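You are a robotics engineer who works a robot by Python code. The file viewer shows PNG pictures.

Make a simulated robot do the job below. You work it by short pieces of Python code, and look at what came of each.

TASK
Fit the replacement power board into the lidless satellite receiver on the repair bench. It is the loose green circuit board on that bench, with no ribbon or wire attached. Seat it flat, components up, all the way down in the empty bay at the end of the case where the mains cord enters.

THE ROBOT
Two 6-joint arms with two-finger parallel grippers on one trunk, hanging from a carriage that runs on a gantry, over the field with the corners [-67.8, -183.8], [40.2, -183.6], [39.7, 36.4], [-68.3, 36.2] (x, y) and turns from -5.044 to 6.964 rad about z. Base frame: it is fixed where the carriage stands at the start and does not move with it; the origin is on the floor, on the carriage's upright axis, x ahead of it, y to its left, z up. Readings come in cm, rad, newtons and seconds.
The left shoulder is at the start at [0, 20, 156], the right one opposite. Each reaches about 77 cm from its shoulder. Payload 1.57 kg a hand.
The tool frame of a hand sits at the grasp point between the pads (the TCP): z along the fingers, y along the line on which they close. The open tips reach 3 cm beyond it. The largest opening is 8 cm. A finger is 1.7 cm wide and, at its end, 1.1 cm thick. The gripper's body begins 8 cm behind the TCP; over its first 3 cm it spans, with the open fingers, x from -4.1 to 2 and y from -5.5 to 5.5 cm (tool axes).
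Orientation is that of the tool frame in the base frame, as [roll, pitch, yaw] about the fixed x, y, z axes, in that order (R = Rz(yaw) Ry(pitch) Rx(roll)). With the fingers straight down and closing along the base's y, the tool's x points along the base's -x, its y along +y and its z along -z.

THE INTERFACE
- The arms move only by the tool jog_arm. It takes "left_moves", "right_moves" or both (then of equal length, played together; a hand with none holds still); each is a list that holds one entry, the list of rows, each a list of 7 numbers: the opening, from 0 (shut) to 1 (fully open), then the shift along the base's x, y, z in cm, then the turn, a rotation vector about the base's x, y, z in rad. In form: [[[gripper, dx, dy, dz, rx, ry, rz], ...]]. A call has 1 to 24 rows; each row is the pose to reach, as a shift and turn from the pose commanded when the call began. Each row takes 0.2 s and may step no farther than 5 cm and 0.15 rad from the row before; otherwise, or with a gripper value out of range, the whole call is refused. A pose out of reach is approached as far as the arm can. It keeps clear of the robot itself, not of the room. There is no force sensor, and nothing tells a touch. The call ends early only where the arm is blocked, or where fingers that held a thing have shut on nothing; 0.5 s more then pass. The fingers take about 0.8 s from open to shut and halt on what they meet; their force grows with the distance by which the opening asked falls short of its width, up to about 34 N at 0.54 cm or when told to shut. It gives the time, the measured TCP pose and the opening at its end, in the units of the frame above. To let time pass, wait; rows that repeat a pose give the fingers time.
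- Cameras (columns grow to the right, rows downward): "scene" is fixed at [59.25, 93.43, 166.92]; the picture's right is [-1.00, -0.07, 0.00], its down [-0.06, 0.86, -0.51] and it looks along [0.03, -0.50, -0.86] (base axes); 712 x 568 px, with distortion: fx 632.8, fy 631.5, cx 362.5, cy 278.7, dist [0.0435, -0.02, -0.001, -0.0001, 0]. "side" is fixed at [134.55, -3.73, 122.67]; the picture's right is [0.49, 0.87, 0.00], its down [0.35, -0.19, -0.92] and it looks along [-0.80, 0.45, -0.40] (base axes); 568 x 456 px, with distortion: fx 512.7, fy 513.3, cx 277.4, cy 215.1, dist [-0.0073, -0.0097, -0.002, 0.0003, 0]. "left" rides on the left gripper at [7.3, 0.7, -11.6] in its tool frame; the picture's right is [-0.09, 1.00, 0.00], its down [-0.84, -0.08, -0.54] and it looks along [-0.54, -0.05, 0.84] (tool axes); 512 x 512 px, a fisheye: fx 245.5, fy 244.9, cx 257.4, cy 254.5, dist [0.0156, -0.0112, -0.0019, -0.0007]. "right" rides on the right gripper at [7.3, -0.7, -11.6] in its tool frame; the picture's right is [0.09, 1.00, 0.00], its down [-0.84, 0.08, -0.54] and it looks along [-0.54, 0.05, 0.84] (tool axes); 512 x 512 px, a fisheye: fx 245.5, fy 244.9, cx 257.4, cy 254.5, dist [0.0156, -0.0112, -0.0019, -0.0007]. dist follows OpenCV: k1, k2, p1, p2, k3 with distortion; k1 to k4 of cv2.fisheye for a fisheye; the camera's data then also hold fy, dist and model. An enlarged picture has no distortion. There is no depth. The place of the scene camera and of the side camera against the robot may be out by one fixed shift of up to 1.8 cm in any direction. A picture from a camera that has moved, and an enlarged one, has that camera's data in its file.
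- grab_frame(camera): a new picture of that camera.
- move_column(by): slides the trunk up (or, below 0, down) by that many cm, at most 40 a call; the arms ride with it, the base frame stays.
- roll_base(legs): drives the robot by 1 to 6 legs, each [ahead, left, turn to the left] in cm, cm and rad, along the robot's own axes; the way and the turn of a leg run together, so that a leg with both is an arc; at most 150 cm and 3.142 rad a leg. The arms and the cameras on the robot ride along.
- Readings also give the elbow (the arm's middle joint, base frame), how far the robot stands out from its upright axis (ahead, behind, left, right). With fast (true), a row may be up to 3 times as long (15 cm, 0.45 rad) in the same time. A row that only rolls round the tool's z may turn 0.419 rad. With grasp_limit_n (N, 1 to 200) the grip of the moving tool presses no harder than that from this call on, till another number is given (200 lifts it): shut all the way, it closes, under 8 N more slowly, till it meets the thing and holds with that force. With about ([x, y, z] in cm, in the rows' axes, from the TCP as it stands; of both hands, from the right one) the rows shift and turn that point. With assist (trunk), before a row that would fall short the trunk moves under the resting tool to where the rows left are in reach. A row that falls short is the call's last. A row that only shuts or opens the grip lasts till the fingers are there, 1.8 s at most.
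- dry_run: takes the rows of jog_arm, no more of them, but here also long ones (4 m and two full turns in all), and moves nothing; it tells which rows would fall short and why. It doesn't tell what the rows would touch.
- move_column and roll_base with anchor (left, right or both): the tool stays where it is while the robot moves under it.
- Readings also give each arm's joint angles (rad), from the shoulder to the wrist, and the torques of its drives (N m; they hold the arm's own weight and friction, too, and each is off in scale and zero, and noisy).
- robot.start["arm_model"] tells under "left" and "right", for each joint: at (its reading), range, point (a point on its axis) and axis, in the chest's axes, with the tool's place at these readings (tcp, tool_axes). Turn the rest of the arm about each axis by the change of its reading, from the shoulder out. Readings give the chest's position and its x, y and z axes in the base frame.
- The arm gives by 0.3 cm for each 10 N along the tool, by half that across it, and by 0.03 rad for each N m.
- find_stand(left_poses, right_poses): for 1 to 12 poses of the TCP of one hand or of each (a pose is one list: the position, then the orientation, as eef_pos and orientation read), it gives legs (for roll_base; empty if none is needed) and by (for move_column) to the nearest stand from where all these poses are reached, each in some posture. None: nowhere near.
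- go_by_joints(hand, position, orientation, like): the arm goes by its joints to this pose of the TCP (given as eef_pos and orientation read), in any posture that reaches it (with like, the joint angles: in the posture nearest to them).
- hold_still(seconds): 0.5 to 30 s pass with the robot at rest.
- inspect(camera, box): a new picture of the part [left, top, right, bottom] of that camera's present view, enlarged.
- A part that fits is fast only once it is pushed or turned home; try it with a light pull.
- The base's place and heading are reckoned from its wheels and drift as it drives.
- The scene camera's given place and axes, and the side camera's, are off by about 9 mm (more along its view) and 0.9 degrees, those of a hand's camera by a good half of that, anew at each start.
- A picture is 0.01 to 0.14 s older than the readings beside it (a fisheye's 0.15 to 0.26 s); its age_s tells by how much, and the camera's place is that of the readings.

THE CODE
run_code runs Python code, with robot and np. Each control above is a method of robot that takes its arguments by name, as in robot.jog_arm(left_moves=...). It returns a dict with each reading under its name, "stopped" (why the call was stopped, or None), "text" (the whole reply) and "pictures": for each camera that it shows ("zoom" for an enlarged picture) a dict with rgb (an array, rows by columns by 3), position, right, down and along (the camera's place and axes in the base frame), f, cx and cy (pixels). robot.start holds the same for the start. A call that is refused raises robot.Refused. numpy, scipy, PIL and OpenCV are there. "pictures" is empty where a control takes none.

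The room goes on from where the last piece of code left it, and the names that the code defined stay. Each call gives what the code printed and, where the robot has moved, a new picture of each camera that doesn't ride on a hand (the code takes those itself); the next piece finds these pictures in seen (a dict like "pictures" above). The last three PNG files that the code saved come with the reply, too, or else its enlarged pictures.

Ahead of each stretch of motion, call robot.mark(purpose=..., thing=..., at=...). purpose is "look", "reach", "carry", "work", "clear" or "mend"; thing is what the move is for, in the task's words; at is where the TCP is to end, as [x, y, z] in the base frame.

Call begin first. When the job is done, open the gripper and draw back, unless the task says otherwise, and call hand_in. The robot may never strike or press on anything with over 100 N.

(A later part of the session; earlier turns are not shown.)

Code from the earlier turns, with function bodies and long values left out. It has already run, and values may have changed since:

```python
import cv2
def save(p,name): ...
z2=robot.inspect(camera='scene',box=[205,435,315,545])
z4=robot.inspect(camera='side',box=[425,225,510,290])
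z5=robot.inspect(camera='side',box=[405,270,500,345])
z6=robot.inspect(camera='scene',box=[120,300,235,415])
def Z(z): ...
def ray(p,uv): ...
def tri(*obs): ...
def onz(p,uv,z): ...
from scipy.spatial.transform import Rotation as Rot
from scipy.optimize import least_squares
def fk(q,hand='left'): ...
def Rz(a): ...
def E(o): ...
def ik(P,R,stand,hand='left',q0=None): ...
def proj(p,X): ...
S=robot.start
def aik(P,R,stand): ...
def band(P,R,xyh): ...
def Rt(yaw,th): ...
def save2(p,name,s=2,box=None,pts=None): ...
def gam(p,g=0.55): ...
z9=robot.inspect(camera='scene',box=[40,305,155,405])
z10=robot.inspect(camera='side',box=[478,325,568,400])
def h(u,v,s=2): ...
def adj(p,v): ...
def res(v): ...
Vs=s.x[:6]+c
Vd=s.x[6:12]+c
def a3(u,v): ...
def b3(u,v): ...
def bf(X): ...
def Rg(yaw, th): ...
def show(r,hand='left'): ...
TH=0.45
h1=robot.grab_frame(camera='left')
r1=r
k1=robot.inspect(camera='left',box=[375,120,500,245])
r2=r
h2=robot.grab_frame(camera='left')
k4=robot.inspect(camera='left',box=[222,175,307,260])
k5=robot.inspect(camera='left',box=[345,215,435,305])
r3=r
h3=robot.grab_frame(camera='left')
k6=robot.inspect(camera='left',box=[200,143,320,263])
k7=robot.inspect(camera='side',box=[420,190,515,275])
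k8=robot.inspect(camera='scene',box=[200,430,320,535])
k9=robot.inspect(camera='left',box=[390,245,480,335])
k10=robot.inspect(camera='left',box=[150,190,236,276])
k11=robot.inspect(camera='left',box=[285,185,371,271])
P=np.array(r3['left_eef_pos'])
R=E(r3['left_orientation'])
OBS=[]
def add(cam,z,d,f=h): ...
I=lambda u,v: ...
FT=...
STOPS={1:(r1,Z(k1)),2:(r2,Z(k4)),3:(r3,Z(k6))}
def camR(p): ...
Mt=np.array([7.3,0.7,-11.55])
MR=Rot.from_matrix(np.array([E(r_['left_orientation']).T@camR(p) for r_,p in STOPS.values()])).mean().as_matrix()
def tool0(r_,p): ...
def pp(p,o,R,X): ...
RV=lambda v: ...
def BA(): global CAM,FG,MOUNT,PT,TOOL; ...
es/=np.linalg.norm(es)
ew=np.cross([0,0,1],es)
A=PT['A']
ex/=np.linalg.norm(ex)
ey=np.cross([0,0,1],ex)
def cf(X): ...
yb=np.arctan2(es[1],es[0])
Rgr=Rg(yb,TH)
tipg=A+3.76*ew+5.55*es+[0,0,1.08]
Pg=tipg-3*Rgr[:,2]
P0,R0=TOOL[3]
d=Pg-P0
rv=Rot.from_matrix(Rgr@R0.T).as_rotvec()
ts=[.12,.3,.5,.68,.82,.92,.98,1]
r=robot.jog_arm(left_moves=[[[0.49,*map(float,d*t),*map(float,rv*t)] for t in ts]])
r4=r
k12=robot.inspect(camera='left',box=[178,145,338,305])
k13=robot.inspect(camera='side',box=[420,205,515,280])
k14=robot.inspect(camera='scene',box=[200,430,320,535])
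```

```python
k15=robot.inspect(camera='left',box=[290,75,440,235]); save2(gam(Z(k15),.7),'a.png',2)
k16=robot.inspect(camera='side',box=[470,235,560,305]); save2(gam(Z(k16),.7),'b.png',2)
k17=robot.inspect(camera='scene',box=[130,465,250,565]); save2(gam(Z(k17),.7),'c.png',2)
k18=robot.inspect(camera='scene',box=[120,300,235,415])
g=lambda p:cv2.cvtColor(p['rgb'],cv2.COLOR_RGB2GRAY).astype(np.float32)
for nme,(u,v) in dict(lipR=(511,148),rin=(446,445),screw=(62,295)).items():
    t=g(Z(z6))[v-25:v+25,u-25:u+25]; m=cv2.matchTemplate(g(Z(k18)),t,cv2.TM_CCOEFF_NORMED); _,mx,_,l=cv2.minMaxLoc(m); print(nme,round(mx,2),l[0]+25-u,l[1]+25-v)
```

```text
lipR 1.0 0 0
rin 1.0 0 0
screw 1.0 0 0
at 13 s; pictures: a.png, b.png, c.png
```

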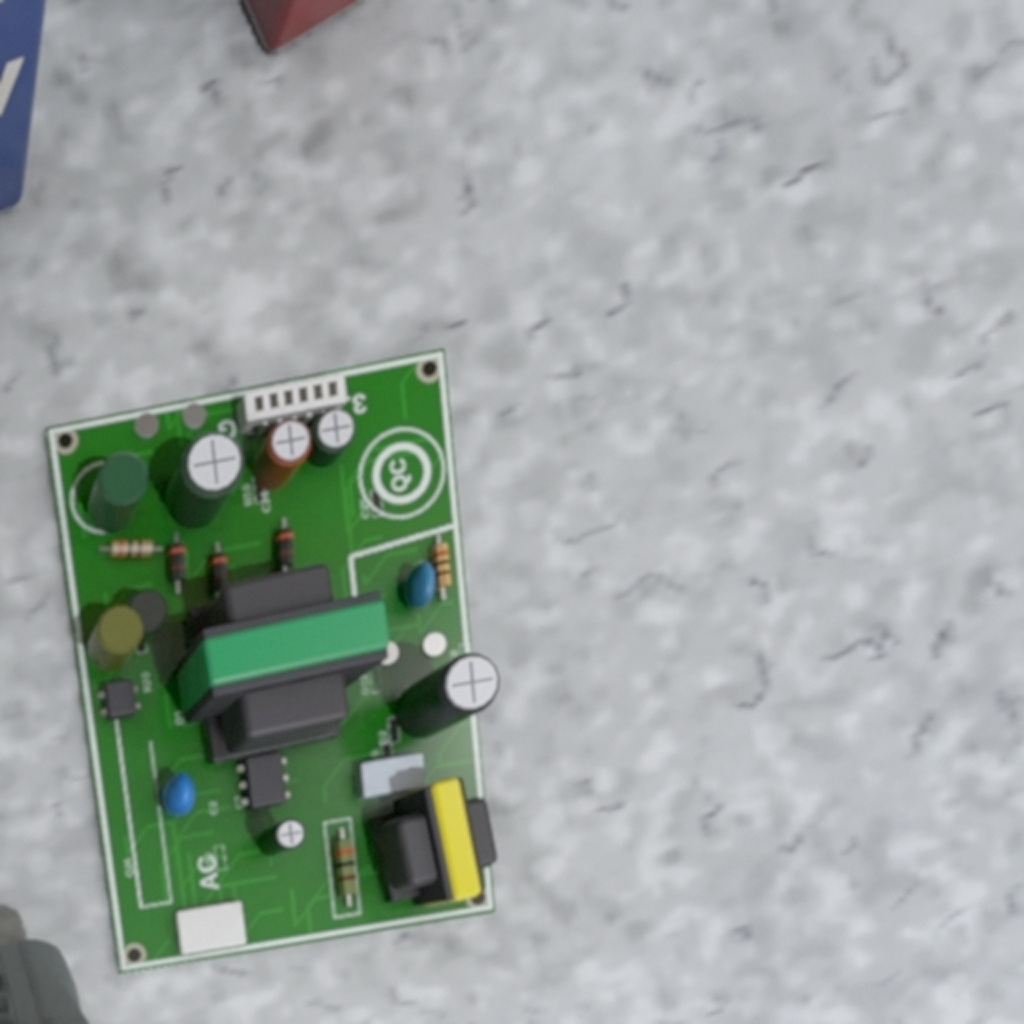

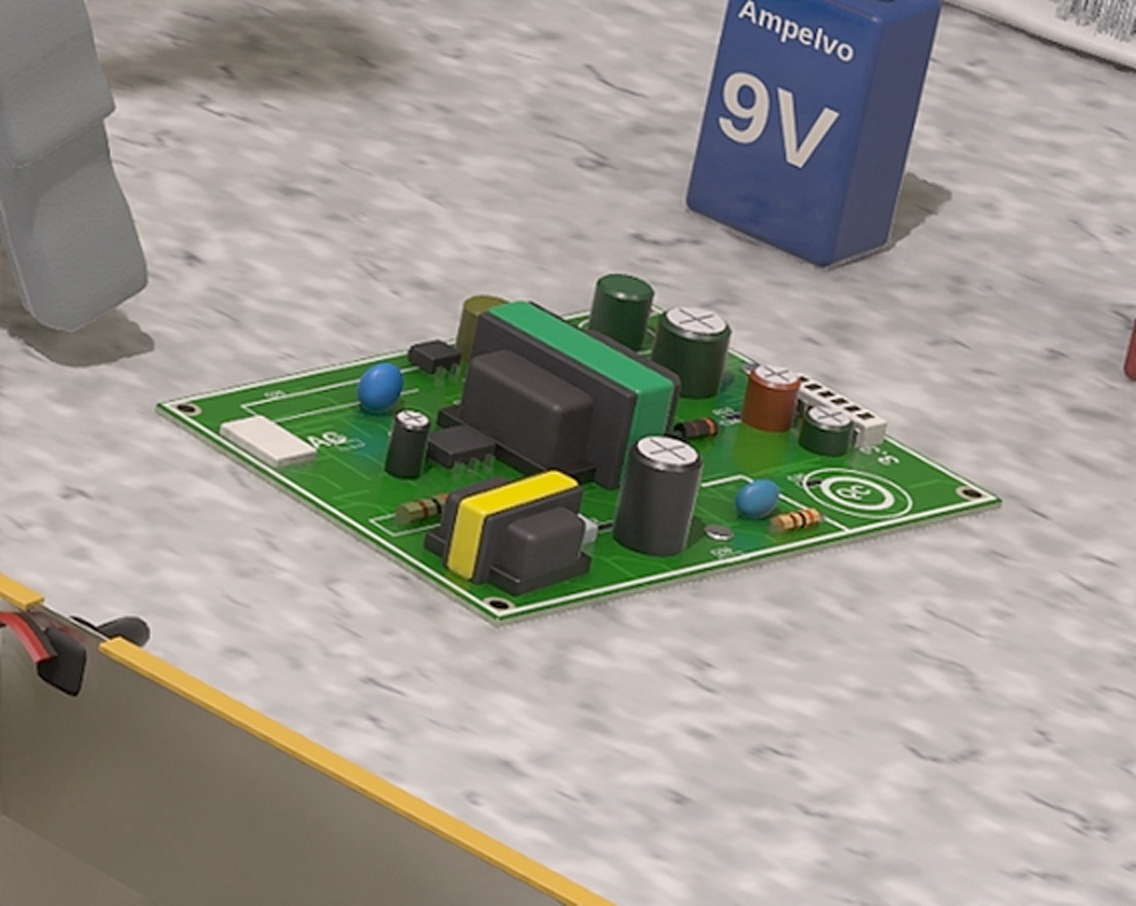

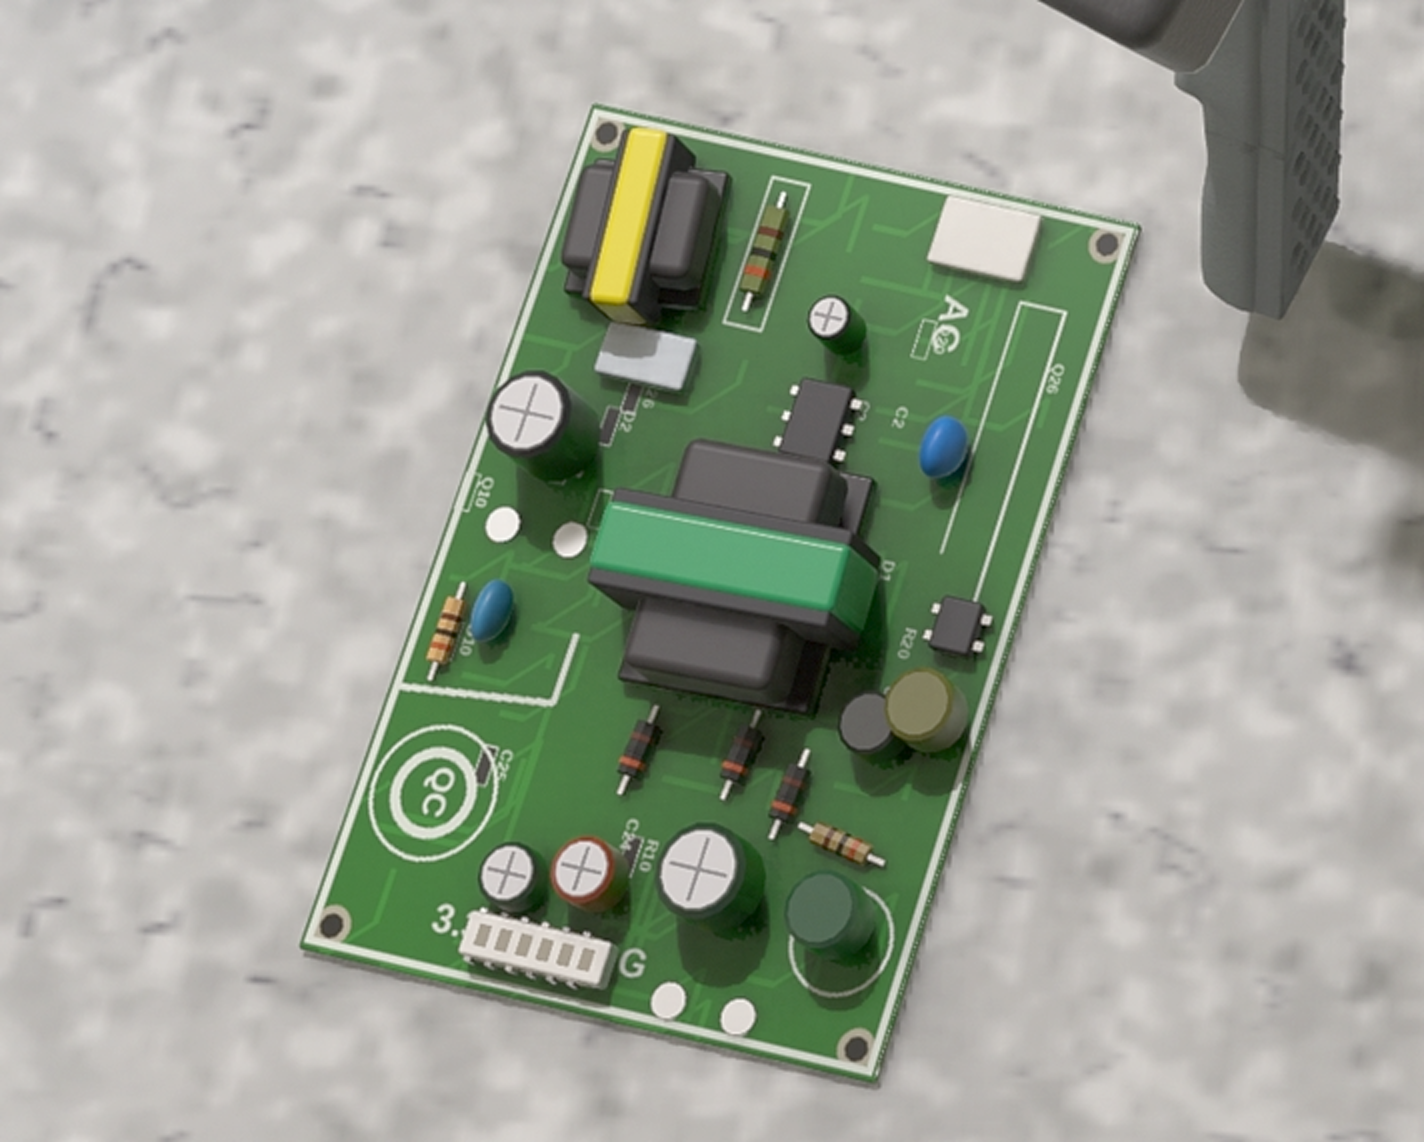

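```python
BM={n:np.array([(PT[n]-A)@es,(PT[n]-A)@ew,PT[n][2]-A[2]]) for n in ('A','B','C','D','hA','hB','hC','hD','cap1','cap2','capS','capred','olive','band')} # s,w,h
add('scene',k17,dict(nhA=(606,133),nhB=(1106,245),nhC=(856,1048),nhD=(331,924),ncap1=(526,411),ncap2=(699,868),ncapS=(829,315),ncapred=(581,869)))
add('side',k16,dict(nhA=(500,604),nhB=(186,409),nhD=(970,493),ncap1=(667,451),ncap2=(694,320),ncapS=(411,418),ncapred=(773,373)))
add(4,k15,dict(nhB=(134,955),nhC=(65,440),nhD=(429,369),ncap1=(472,682),ncap2=(215,462),ncapS=(290,833),ncapred=(290,439)))
STOPS[4]=(r4,Z(k15)); BA()
def kabsch(M,W):
    M=np.array(M);W=np.array(W);R=Rot.align_vectors(W-W.mean(0),M-M.mean(0))[0].as_matrix();t=W.mean(0)-R@M.mean(0);return t,R,np.abs(M@R.T+t-W).max()
ks=['hA','hB','hC','hD','cap1','cap2','capS','capred']
tB,RB,e=kabsch([BM[k] for k in ks],[PT['n'+k] for k in ks]); print(tB,Rot.from_matrix(RB).as_euler('xyz',degrees=True),e)
yb=np.arctan2(RB[1,0],RB[0,0]); Rgr=Rg(yb,TH); tipg=tB+RB@[5.55,3.76,1.08]; Pg=tipg-3*Rgr[:,2]
P0,R0=TOOL[4]; print('tool',P0,Rot.from_matrix(R0).as_euler('xyz'),'goal',Pg)
def C(p,k): 
    q=dict(p); o,R=CAM[k]; q.update(position=o,right=R[:,0],down=R[:,1],along=R[:,2]); return q
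for sx,sy in((1,1),(-1,1),(1,-1),(-1,-1)):
    X=P0+R0@[sx*.83,sy*(1.96+.1),3]; print(sx,sy,proj(C(Z(k14),'scene'),X)*2+.5,proj(C(Z(k13),'side'),X)*2+.5)
d=Pg-P0; rv=Rot.from_matrix(Rgr@R0.T).as_rotvec(); tz=Rgr[:,2]
way=[np.array([0,-.1,.8]),np.array([.15,-.1,2.2]),np.array([1.3,.1,3.1]),d*[.4,.2,1]+[0,0,3.5],d*[.7,.35,1]+[0,0,3.5],d-3.5*tz-[.6,0,0],d-2.8*tz,d-1.9*tz,d-1.1*tz,d-.5*tz,d-.12*tz,d]
fr=[0,.05,.2,.45,.7,.92,1,1,1,1,1,1]
rows=[[0.49,*map(float,w),*map(float,rv*t)] for w,t in zip(way,fr)]
print(np.array(rows)); print(robot.dry_run(left_moves=[rows])['text'])
print(ik(Pg,Rgr,(38.38,35.12,-.597,128.96),q0=[.8,.3,0,1.2,2.5,1.3,1.5]))
```

```text
[-0.311 -0.353 -0.474  0.001  0.005 -0.001  0.36   0.018  0.311  0.01   0.004 -0.009  0.2   -1.96  -0.671 -0.003 -0.021  0.092 -0.358 -0.003  0.007 -0.004
  0.004  0.052  0.011]
[[ 0.054  0.018  0.014 -0.    -0.003  0.002]
 [-0.003  0.078  0.013  0.009  0.002 -0.007]
 [ 0.004 -0.016 -0.001 -0.001 -0.002 -0.   ]
 [-0.057 -0.073 -0.024 -0.    -0.    -0.   ]]
rms 0.5389094724126243
ft [ 0.173  0.12  -0.016  0.934 -0.229 -0.132 -0.124 -1.393  0.587 -0.955 -0.949  0.36   0.04  -0.452 -0.309  0.18  -0.253 -0.114]
[85.693 71.445 74.944] [ 0.057 -0.099 81.797] 0.02432811083338038
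tool [74.158 72.089 78.699] [-3.142 -0.449  1.342] goal [82.578 76.181 78.739]
1 1 [496.868 672.234] [700.933 589.715]
-1 1 [550.92  567.854] [617.023 639.969]
1 -1 [805.814 771.37 ] [548.642 484.235]
-1 -1 [855.458 664.766] [467.472 532.62 ]
[[ 0.49   0.    -0.1    0.8    0.    -0.     0.   ]
 [ 0.49   0.15  -0.1    2.2    0.    -0.     0.004]
 [ 0.49   1.3    0.1    3.1    0.    -0.     0.017]
 [ 0.49   3.368  0.818  3.54   0.    -0.     0.038]
 [ 0.49   5.894  1.432  3.54   0.    -0.     0.06 ]
 [ 0.49   7.603  2.586  3.191  0.001 -0.     0.079]
 [ 0.49   8.246  2.887  2.561  0.001 -0.     0.085]
 [ 0.49   8.302  3.274  1.751  0.001 -0.     0.085]
 [ 0.49   8.352  3.619  1.03   0.001 -0.     0.085]
 [ 0.49   8.389  3.877  0.49   0.001 -0.     0.085]
 [ 0.49   8.413  4.041  0.148  0.001 -0.     0.085]
 [ 0.49   8.42   4.092  0.04   0.001 -0.     0.085]]
every row is in reach
(array([1.04, 0.27, 1.38, 2.76, 1.4 , 1.01]), 0.0)
at 13 s; pictures: scene, side
```

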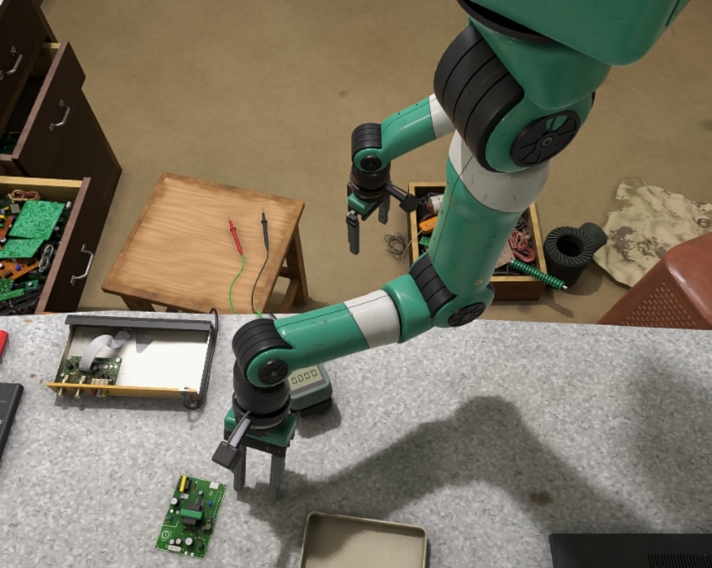

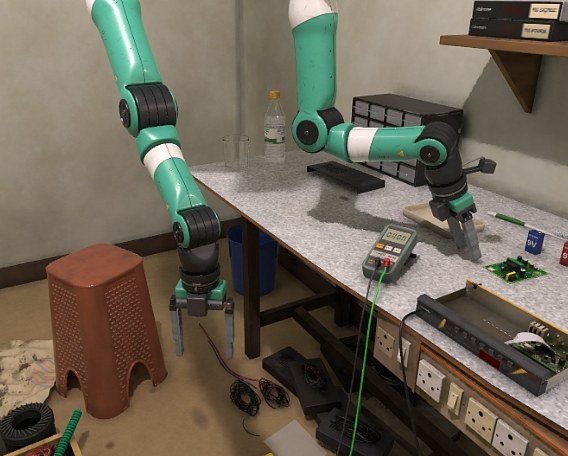

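```python
rows=[[w[0],w[1],w[2]-0.02,w[3]+0.07,*w[4:]] for w in rows]
robot.mark(purpose='mend',thing='replacement power board',at=Pg.round(1).tolist())
r=robot.jog_arm(left_moves=[rows]); show(r); r5=r; print(Pg)
k19=robot.inspect(camera='left',box=[168,135,348,325]); save2(gam(Z(k19),.7),'a.png',2)
k20=robot.inspect(camera='side',box=[470,235,560,305]); save2(gam(Z(k20),.7),'b.png',2)
k21=robot.inspect(camera='scene',box=[130,465,250,565]); save2(gam(Z(k21),.7),'c.png',2)
```

```text
stopped: None t 15.5
  left_eef_pos [82.52, 76.29, 78.79]
  left_orientation [-3.132, -0.449, 1.422]
  left_grip_width 3.89
  left_joint angles [1.038, 0.274, 0.0, 1.37, 2.763, 1.401, 1.002]
  left_joint torques [0.57, 7.65, -0.31, 3.65, -0.38, -0.36, -0.03]
  robot x, y, heading [38.15, 35.11, -0.597]
  chest position [38.38, 35.12, 128.96]
[82.578 76.181 78.739]
at 15 s; pictures: scene, side, a.png, b.png, c.png
```

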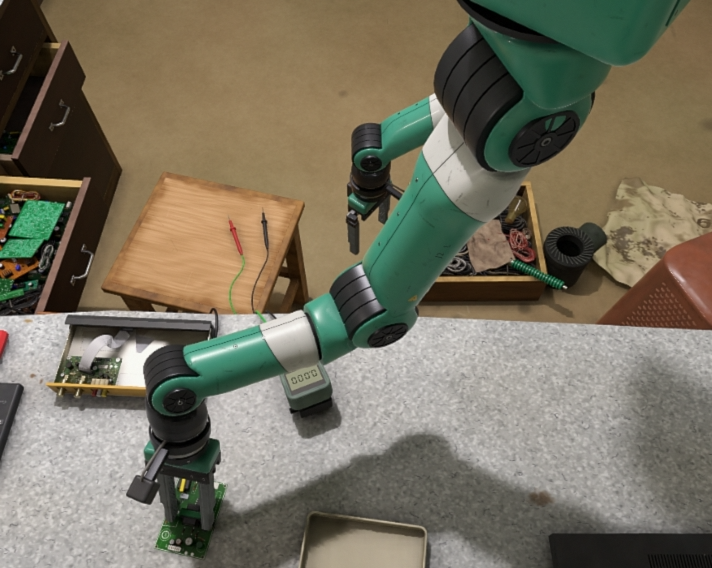

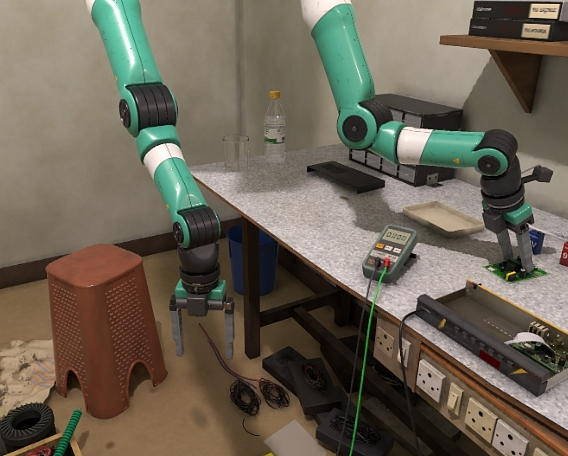

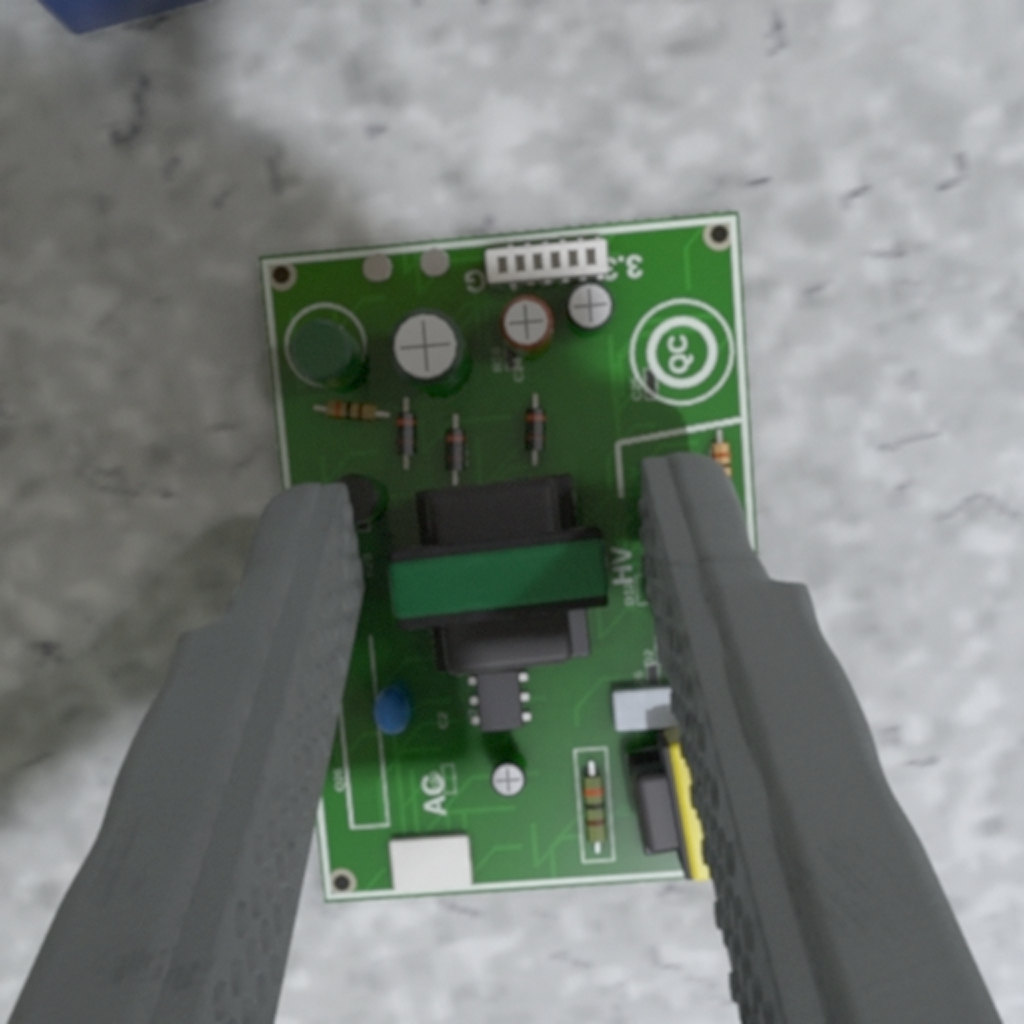

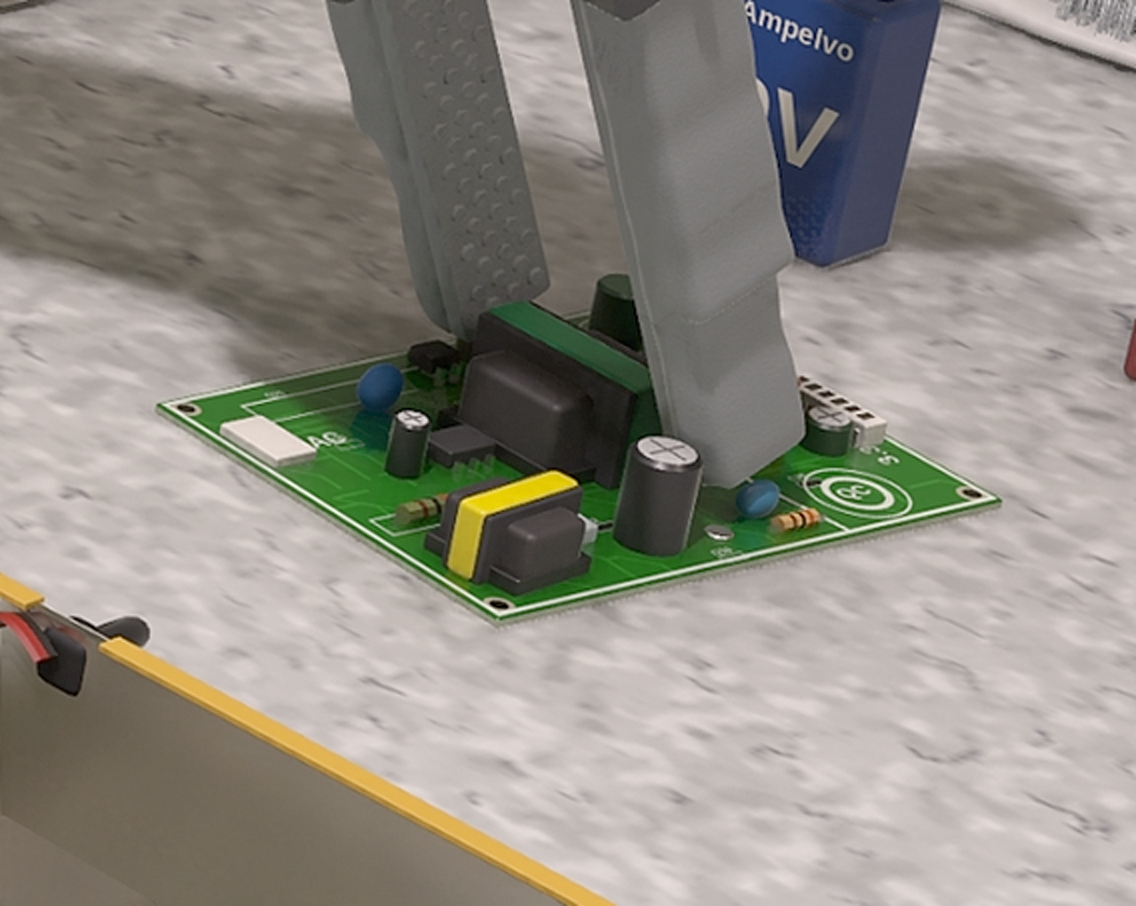

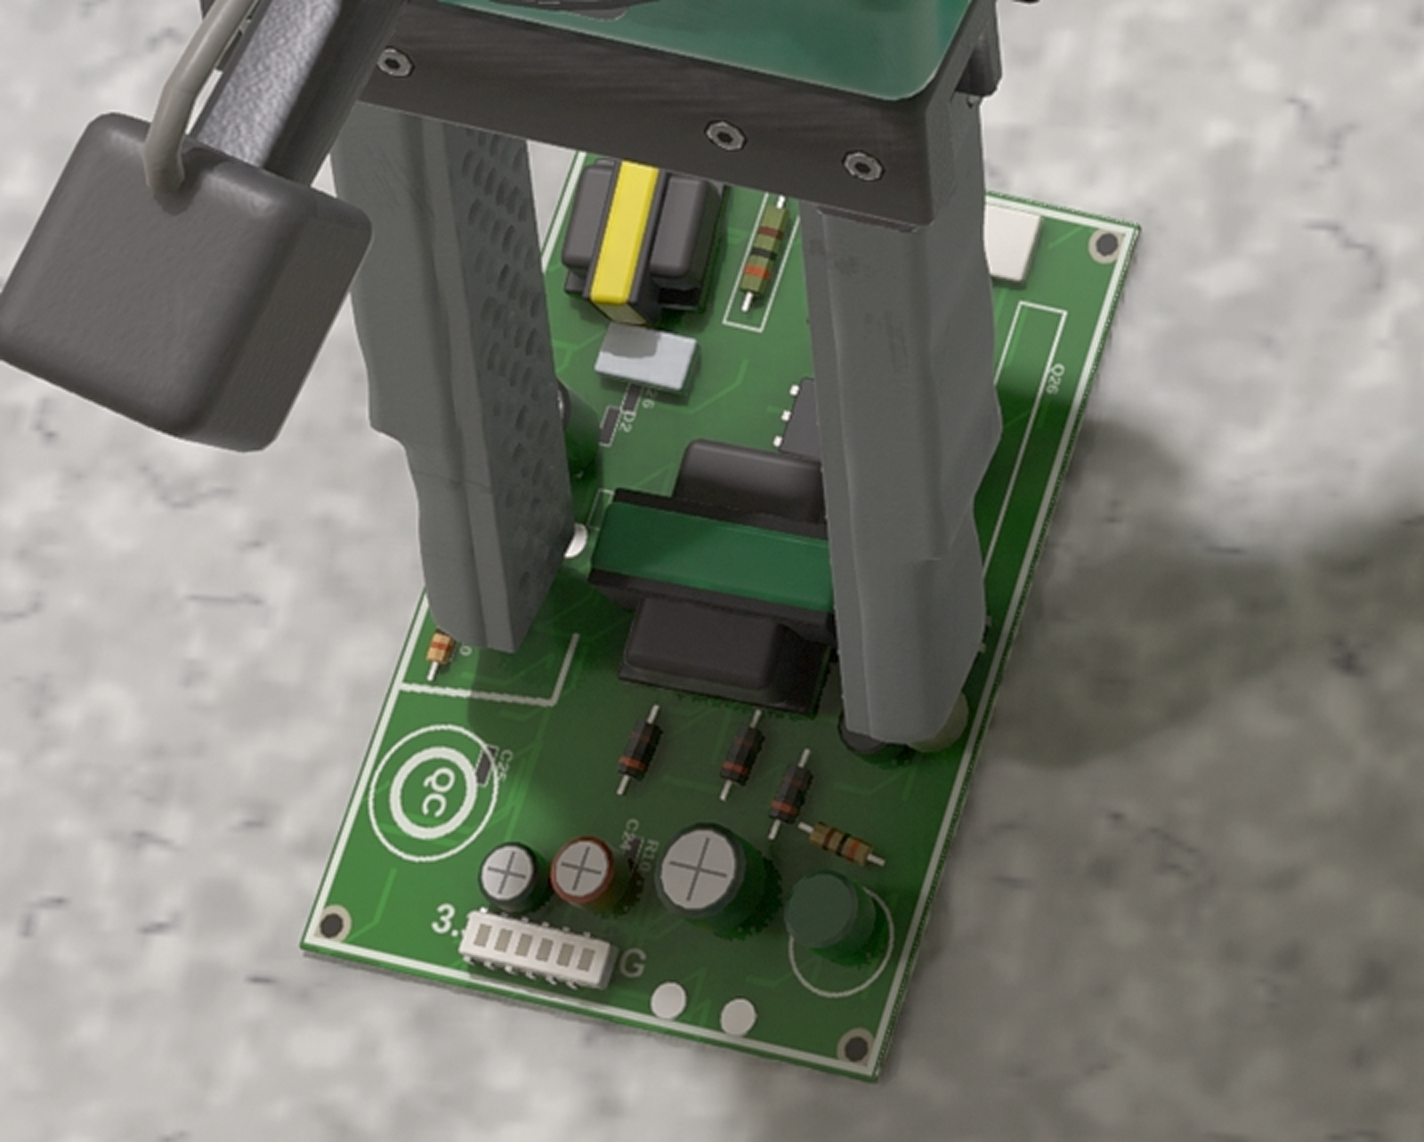

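```python
robot.mark(purpose='reach',thing='replacement power board',at=Pg.round(1).tolist())
r=robot.jog_arm(left_moves=[[[0,0,0,0,0,0,0]]],grasp_limit_n=28); show(r); r6=r
k22=robot.inspect(camera='left',box=[168,135,348,325]); save2(gam(Z(k22),.7),'a.png',2)
k23=robot.inspect(camera='side',box=[470,235,560,305]); save2(gam(Z(k23),.7),'b.png',2)
k24=robot.inspect(camera='scene',box=[130,465,250,565]); save2(gam(Z(k24),.7),'c.png',2)
```

```text
stopped: None t 16.4
  left_eef_pos [82.5, 76.29, 78.76]
  left_orientation [-3.132, -0.449, 1.42]
  left_grip_width 2.83
  left_joint angles [1.038, 0.272, 0.0, 1.37, 2.763, 1.401, 1.002]
  left_joint torques [0.18, 8.23, -0.3, 3.89, -0.41, -0.27, 0.01]
  robot x, y, heading [38.15, 35.11, -0.597]
  chest position [38.38, 35.12, 128.96]
at 16 s; pictures: scene, side, a.png, b.png, c.png
```

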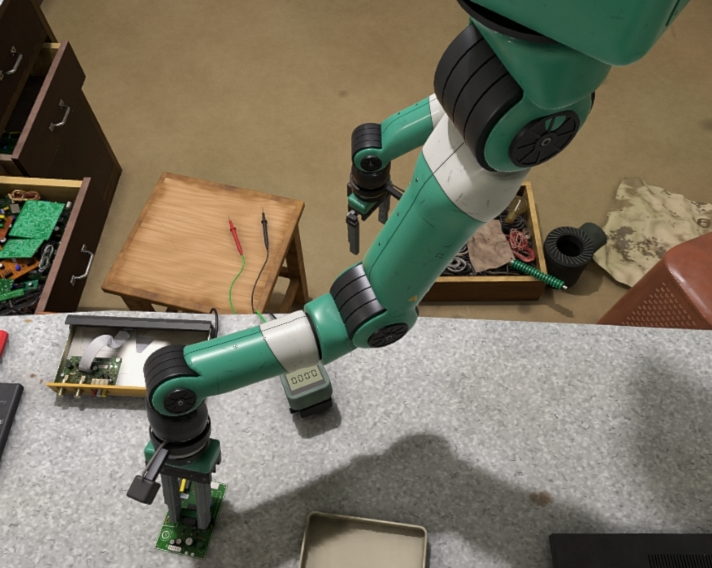

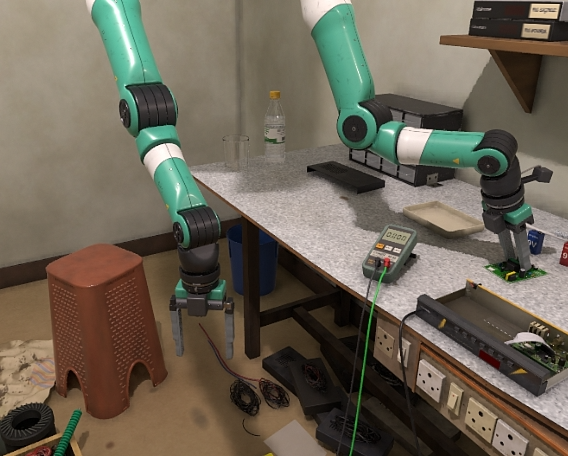

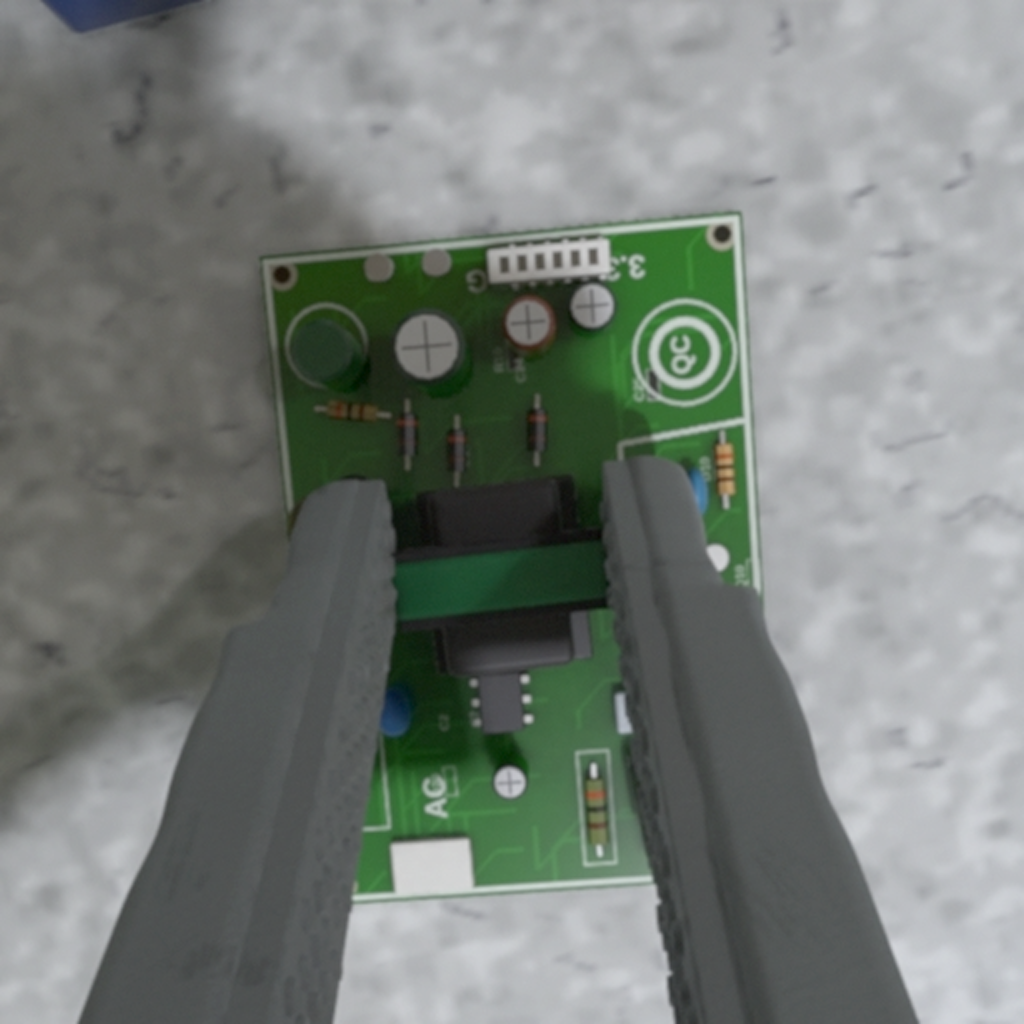

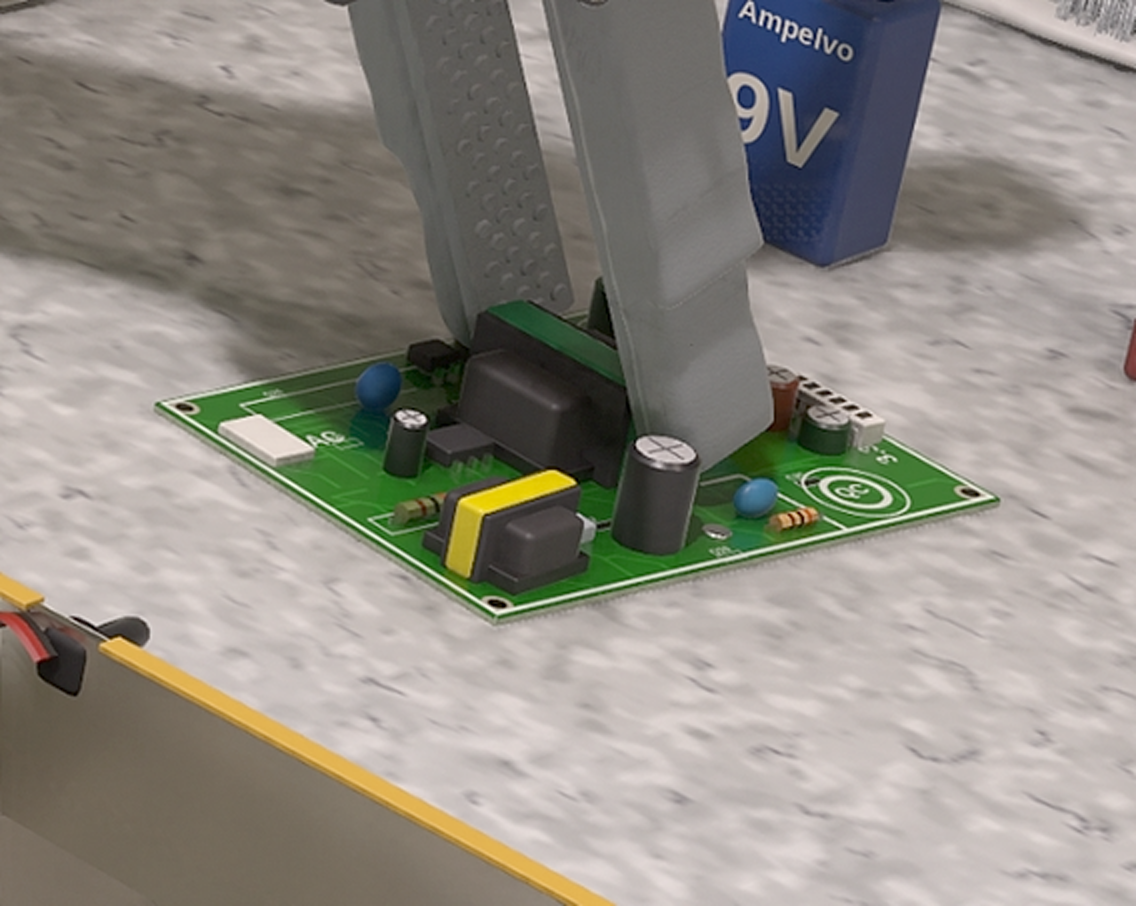

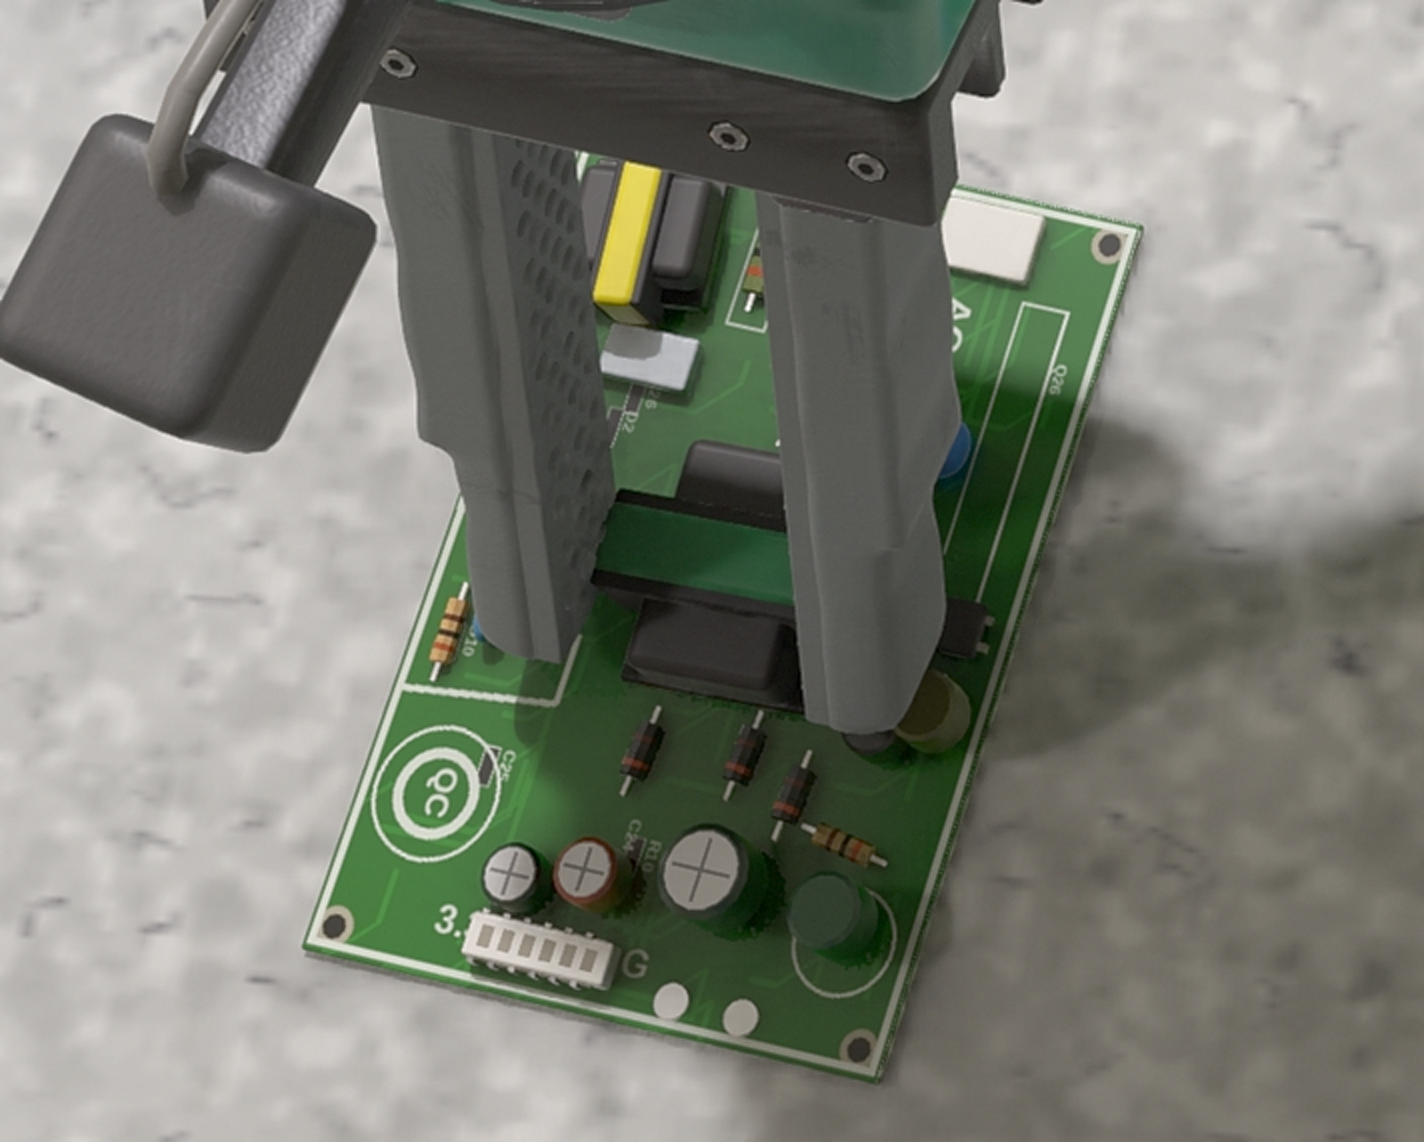

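```python
from scipy.interpolate import PchipInterpolator
add(5,k19,dict(nhB=(342,882),nhC=(281,274),nhD=(719,233),ncap2=(425,346),ncapS=(508,779),ncapred=(526,321)))
FT+=[('scene',Z(k21),5,1,2.05/4.1,h(514,653)),('scene',Z(k21),5,1,-2.05/4.1,h(845,731)),('side',Z(k20),5,1,-2.05/4.1,h(551,288)),
('scene',Z(k14),4,1,2.05/4.1,h(499,679)),('scene',Z(k14),4,1,-2.05/4.1,h(803,778)),('side',Z(k13),4,1,-2.05/4.1,h(551,496))]
STOPS[5]=(r5,Z(k19)); BA()
tB,RB,e=kabsch([BM[k] for k in ks],[PT['n'+k] for k in ks]); tB=tB+[-0.04,0.01,0]
P0,R0=TOOL[5]; P0=P0+[-0.04,0,-0.05]
print('tool',P0,Rot.from_matrix(R0).as_euler('xyz'),'board',tB,Rot.from_matrix(RB).as_euler('xyz',degrees=True))
G=(RB.T@(P0-tB),RB.T@R0)  # tool in board frame
print('tip in board',G[0]+3*G[1][:,2])
ex=PT['lipL']-PT['lipR']+PT['rinL']-PT['rin'];ex[2]=0;ex/=np.linalg.norm(ex);ey=np.cross([0,0,1],ex); yc=np.arctan2(ey[1],ey[0])
ZF=np.mean([PT[k][2] for k in('t1','t2','t3','t4','sticker')])-0.02; O=np.r_[PT['lipR'][:2],ZF]; print(O,np.degrees(yc))
def cf(X): d=np.array(X)-O; return np.array([d@ex,d@ey,d[2]]).round(2)
def bpose(u,v,z,phi,dy=0): return O+u*ex+v*ey+[0,0,z], Rz(yc+dy)@Rot.from_euler('y',-phi).as_matrix()
def tpose(*a):
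    t,R=bpose(*a); return t+R@G[0],R@G[1]
def mkrows(ps,P0,R0,g=0):
    out=[]
    for a in ps:
        P,R=tpose(*a); out.append([g,*map(float,P-P0),*map(float,Rot.from_matrix(R@R0.T).as_rotvec())])
    return out
c0=cf(tB); dy0=np.arctan2(RB[1,0],RB[0,0])-yc; print(c0,dy0)
U=7.95
keys=np.array([[*c0,0,dy0],[c0[0],c0[1],c0[2]+1.8,0,dy0],[2.2,18.3,4.6,0.03,dy0*.8],[5.0,12.5,5.6,0.12,dy0*.4],[7.4,6.3,5.1,0.23,dy0*.08],[U,2.6,3.6,0.29,0],[U,1.6,2.6,0.3,0]])
sp=PchipInterpolator([0,2.5,5,8,11,13.5,16],keys); ps=sp(np.arange(1,17)); rows=mkrows(ps,P0,R0); print(np.c_[ps,rows])
ins=[[U,.7,1.3,.3],[U,-.7,.8,.3],[U,-.7,.4,.15],[U,-.6,.1,0]]
print(robot.dry_run(left_moves=[rows+mkrows(ins,P0,R0)])['text'])
for a in [ps[7],ps[-1]]+ins: print(ik(*tpose(*a),(38.38,35.12,-.597,128.96),q0=[.8,.3,0,1.2,2.5,1.3,1.5]))
```

```text
[-0.287 -0.406 -0.489  0.001  0.005 -0.001  0.333  0.066  0.315  0.01   0.005 -0.008  0.193 -1.924 -0.719 -0.002 -0.024  0.072 -0.383 -0.004  0.007 -0.005
  0.009  0.052  0.008]
[[ 0.067  0.027  0.018  0.    -0.003  0.002]
 [-0.023  0.083  0.011  0.009  0.003 -0.006]
 [-0.027 -0.007  0.026 -0.001 -0.     0.001]
 [-0.081 -0.035 -0.1    0.    -0.003 -0.   ]
 [ 0.064 -0.055  0.03  -0.002  0.     0.   ]]
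rms 0.5783531199428138
ft [ 0.473 -0.767  0.267  0.577 -0.4   -0.632 -0.406 -1.432  0.642 -0.538 -1.122  0.891 -0.089 -0.255 -0.216  0.142 -0.226  0.203 -0.611 -1.145  1.472 -1.017
 -1.379  0.004 -1.081 -0.408  0.408 -0.29  -0.063 -1.524]
tool [82.509 76.241 78.711] [-3.133 -0.448  1.421] board [85.597 71.472 75.012] [ 0.002 -0.064 81.835]
tip in board [5.581 3.75  0.988]
[84.749 50.803 75.406] 90.99585661091548
[ 1.21 20.65 -0.39] -0.15989290984398496
[[  1.21   20.65    0.182   0.     -0.16    0.      0.003   0.003   0.571  -0.001   0.     -0.   ]
 [  1.21   20.65    0.964   0.     -0.16    0.      0.003   0.003   1.353  -0.001   0.     -0.   ]
 [  1.269  20.506   1.993   0.002  -0.158   0.      0.054  -0.153   2.39    0.001  -0.      0.002]
 [  1.654  19.578   3.504   0.013  -0.145   0.      0.388  -1.158   3.951   0.012  -0.002   0.015]
 [  2.2    18.3     4.6     0.03   -0.128   0.      0.87   -2.543   5.116   0.029  -0.004   0.032]
 [  2.979  16.684   5.098   0.054  -0.108   0.      1.58   -4.3     5.712   0.052  -0.006   0.051]
 [  4.013  14.613   5.46    0.086  -0.085   0.      2.541  -6.559   6.203   0.084  -0.009   0.074]
 [  5.     12.5     5.6     0.12   -0.064   0.      3.469  -8.87    6.476   0.118  -0.011   0.096]
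 [  5.93   10.386   5.529   0.157  -0.044   0.      4.352 -11.196   6.543   0.155  -0.013   0.116]
 [  6.818   8.226   5.348   0.196  -0.025   0.      5.207 -13.581   6.501   0.194  -0.015   0.134]
 [  7.4     6.3     5.1     0.23   -0.013   0.      5.779 -15.697   6.369   0.229  -0.016   0.146]
 [  7.716   4.531   4.592   0.26   -0.006   0.      6.103 -17.625   5.958   0.258  -0.017   0.154]
 [  7.92    3.049   3.888   0.284  -0.001   0.      6.32  -19.235   5.33    0.282  -0.018   0.158]
 [  7.95    2.294   3.366   0.293   0.      0.      6.362 -20.036   4.837   0.292  -0.018   0.159]
 [  7.95    1.801   2.945   0.298   0.      0.      6.371 -20.553   4.43    0.297  -0.019   0.159]
 [  7.95    1.6     2.6     0.3     0.      0.      6.375 -20.763   4.091   0.299  -0.019   0.159]]
every row is in reach
(array([0.7 , 0.32, 1.52, 2.57, 1.72, 1.3 ]), 0.0)
(array([0.32, 0.53, 0.97, 2.43, 1.72, 1.84]), 0.0)
(array([0.3 , 0.56, 0.85, 2.44, 1.67, 1.91]), 0.0)
(array([0.26, 0.59, 0.76, 2.45, 1.65, 1.97]), 0.0)
(array([0.34, 0.52, 0.96, 2.57, 1.65, 1.85]), 0.0)
(array([0.43, 0.47, 1.07, 2.7 , 1.63, 1.75]), 0.0)
at 16 s; pictures: scene, side
```

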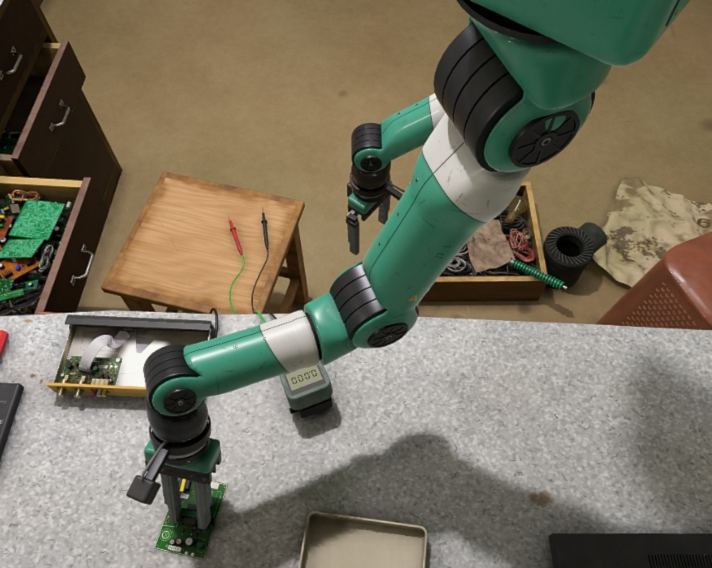

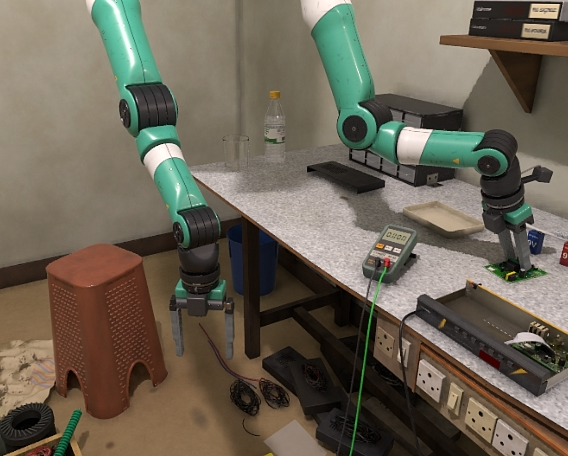

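```python
Ph,Rh=tpose(*ps[-1])
robot.mark(purpose='carry',thing='replacement power board',at=Ph.round(1).tolist())
r=robot.jog_arm(left_moves=[rows]); show(r); r7=r; print(Ph,Rot.from_matrix(Rh).as_euler('xyz'))
k25=robot.inspect(camera='left',box=[168,135,348,325]); save2(gam(Z(k25),.7),'a.png',2)
k26=robot.inspect(camera='side',box=[420,262,520,342]); save2(gam(Z(k26),.7),'b.png',2)
k27=robot.inspect(camera='scene',box=[115,305,230,405]); save2(gam(Z(k27),.7),'c.png',2)
```

```text
stopped: None t 20.2
  left_eef_pos [88.97, 55.49, 82.84]
  left_orientation [-3.133, -0.749, 1.579]
  left_grip_width 2.82
  left_joint angles [0.316, 0.525, 0.0, 0.974, 2.426, 1.721, 1.834]
  left_joint torques [-0.12, 10.52, -0.35, 3.18, -0.71, 0.15, 0.04]
  robot x, y, heading [38.15, 35.11, -0.597]
  chest position [38.38, 35.12, 128.96]
[88.884 55.478 82.802] [-3.131 -0.746  1.58 ]
at 20 s; pictures: scene, side, a.png, b.png, c.png
```

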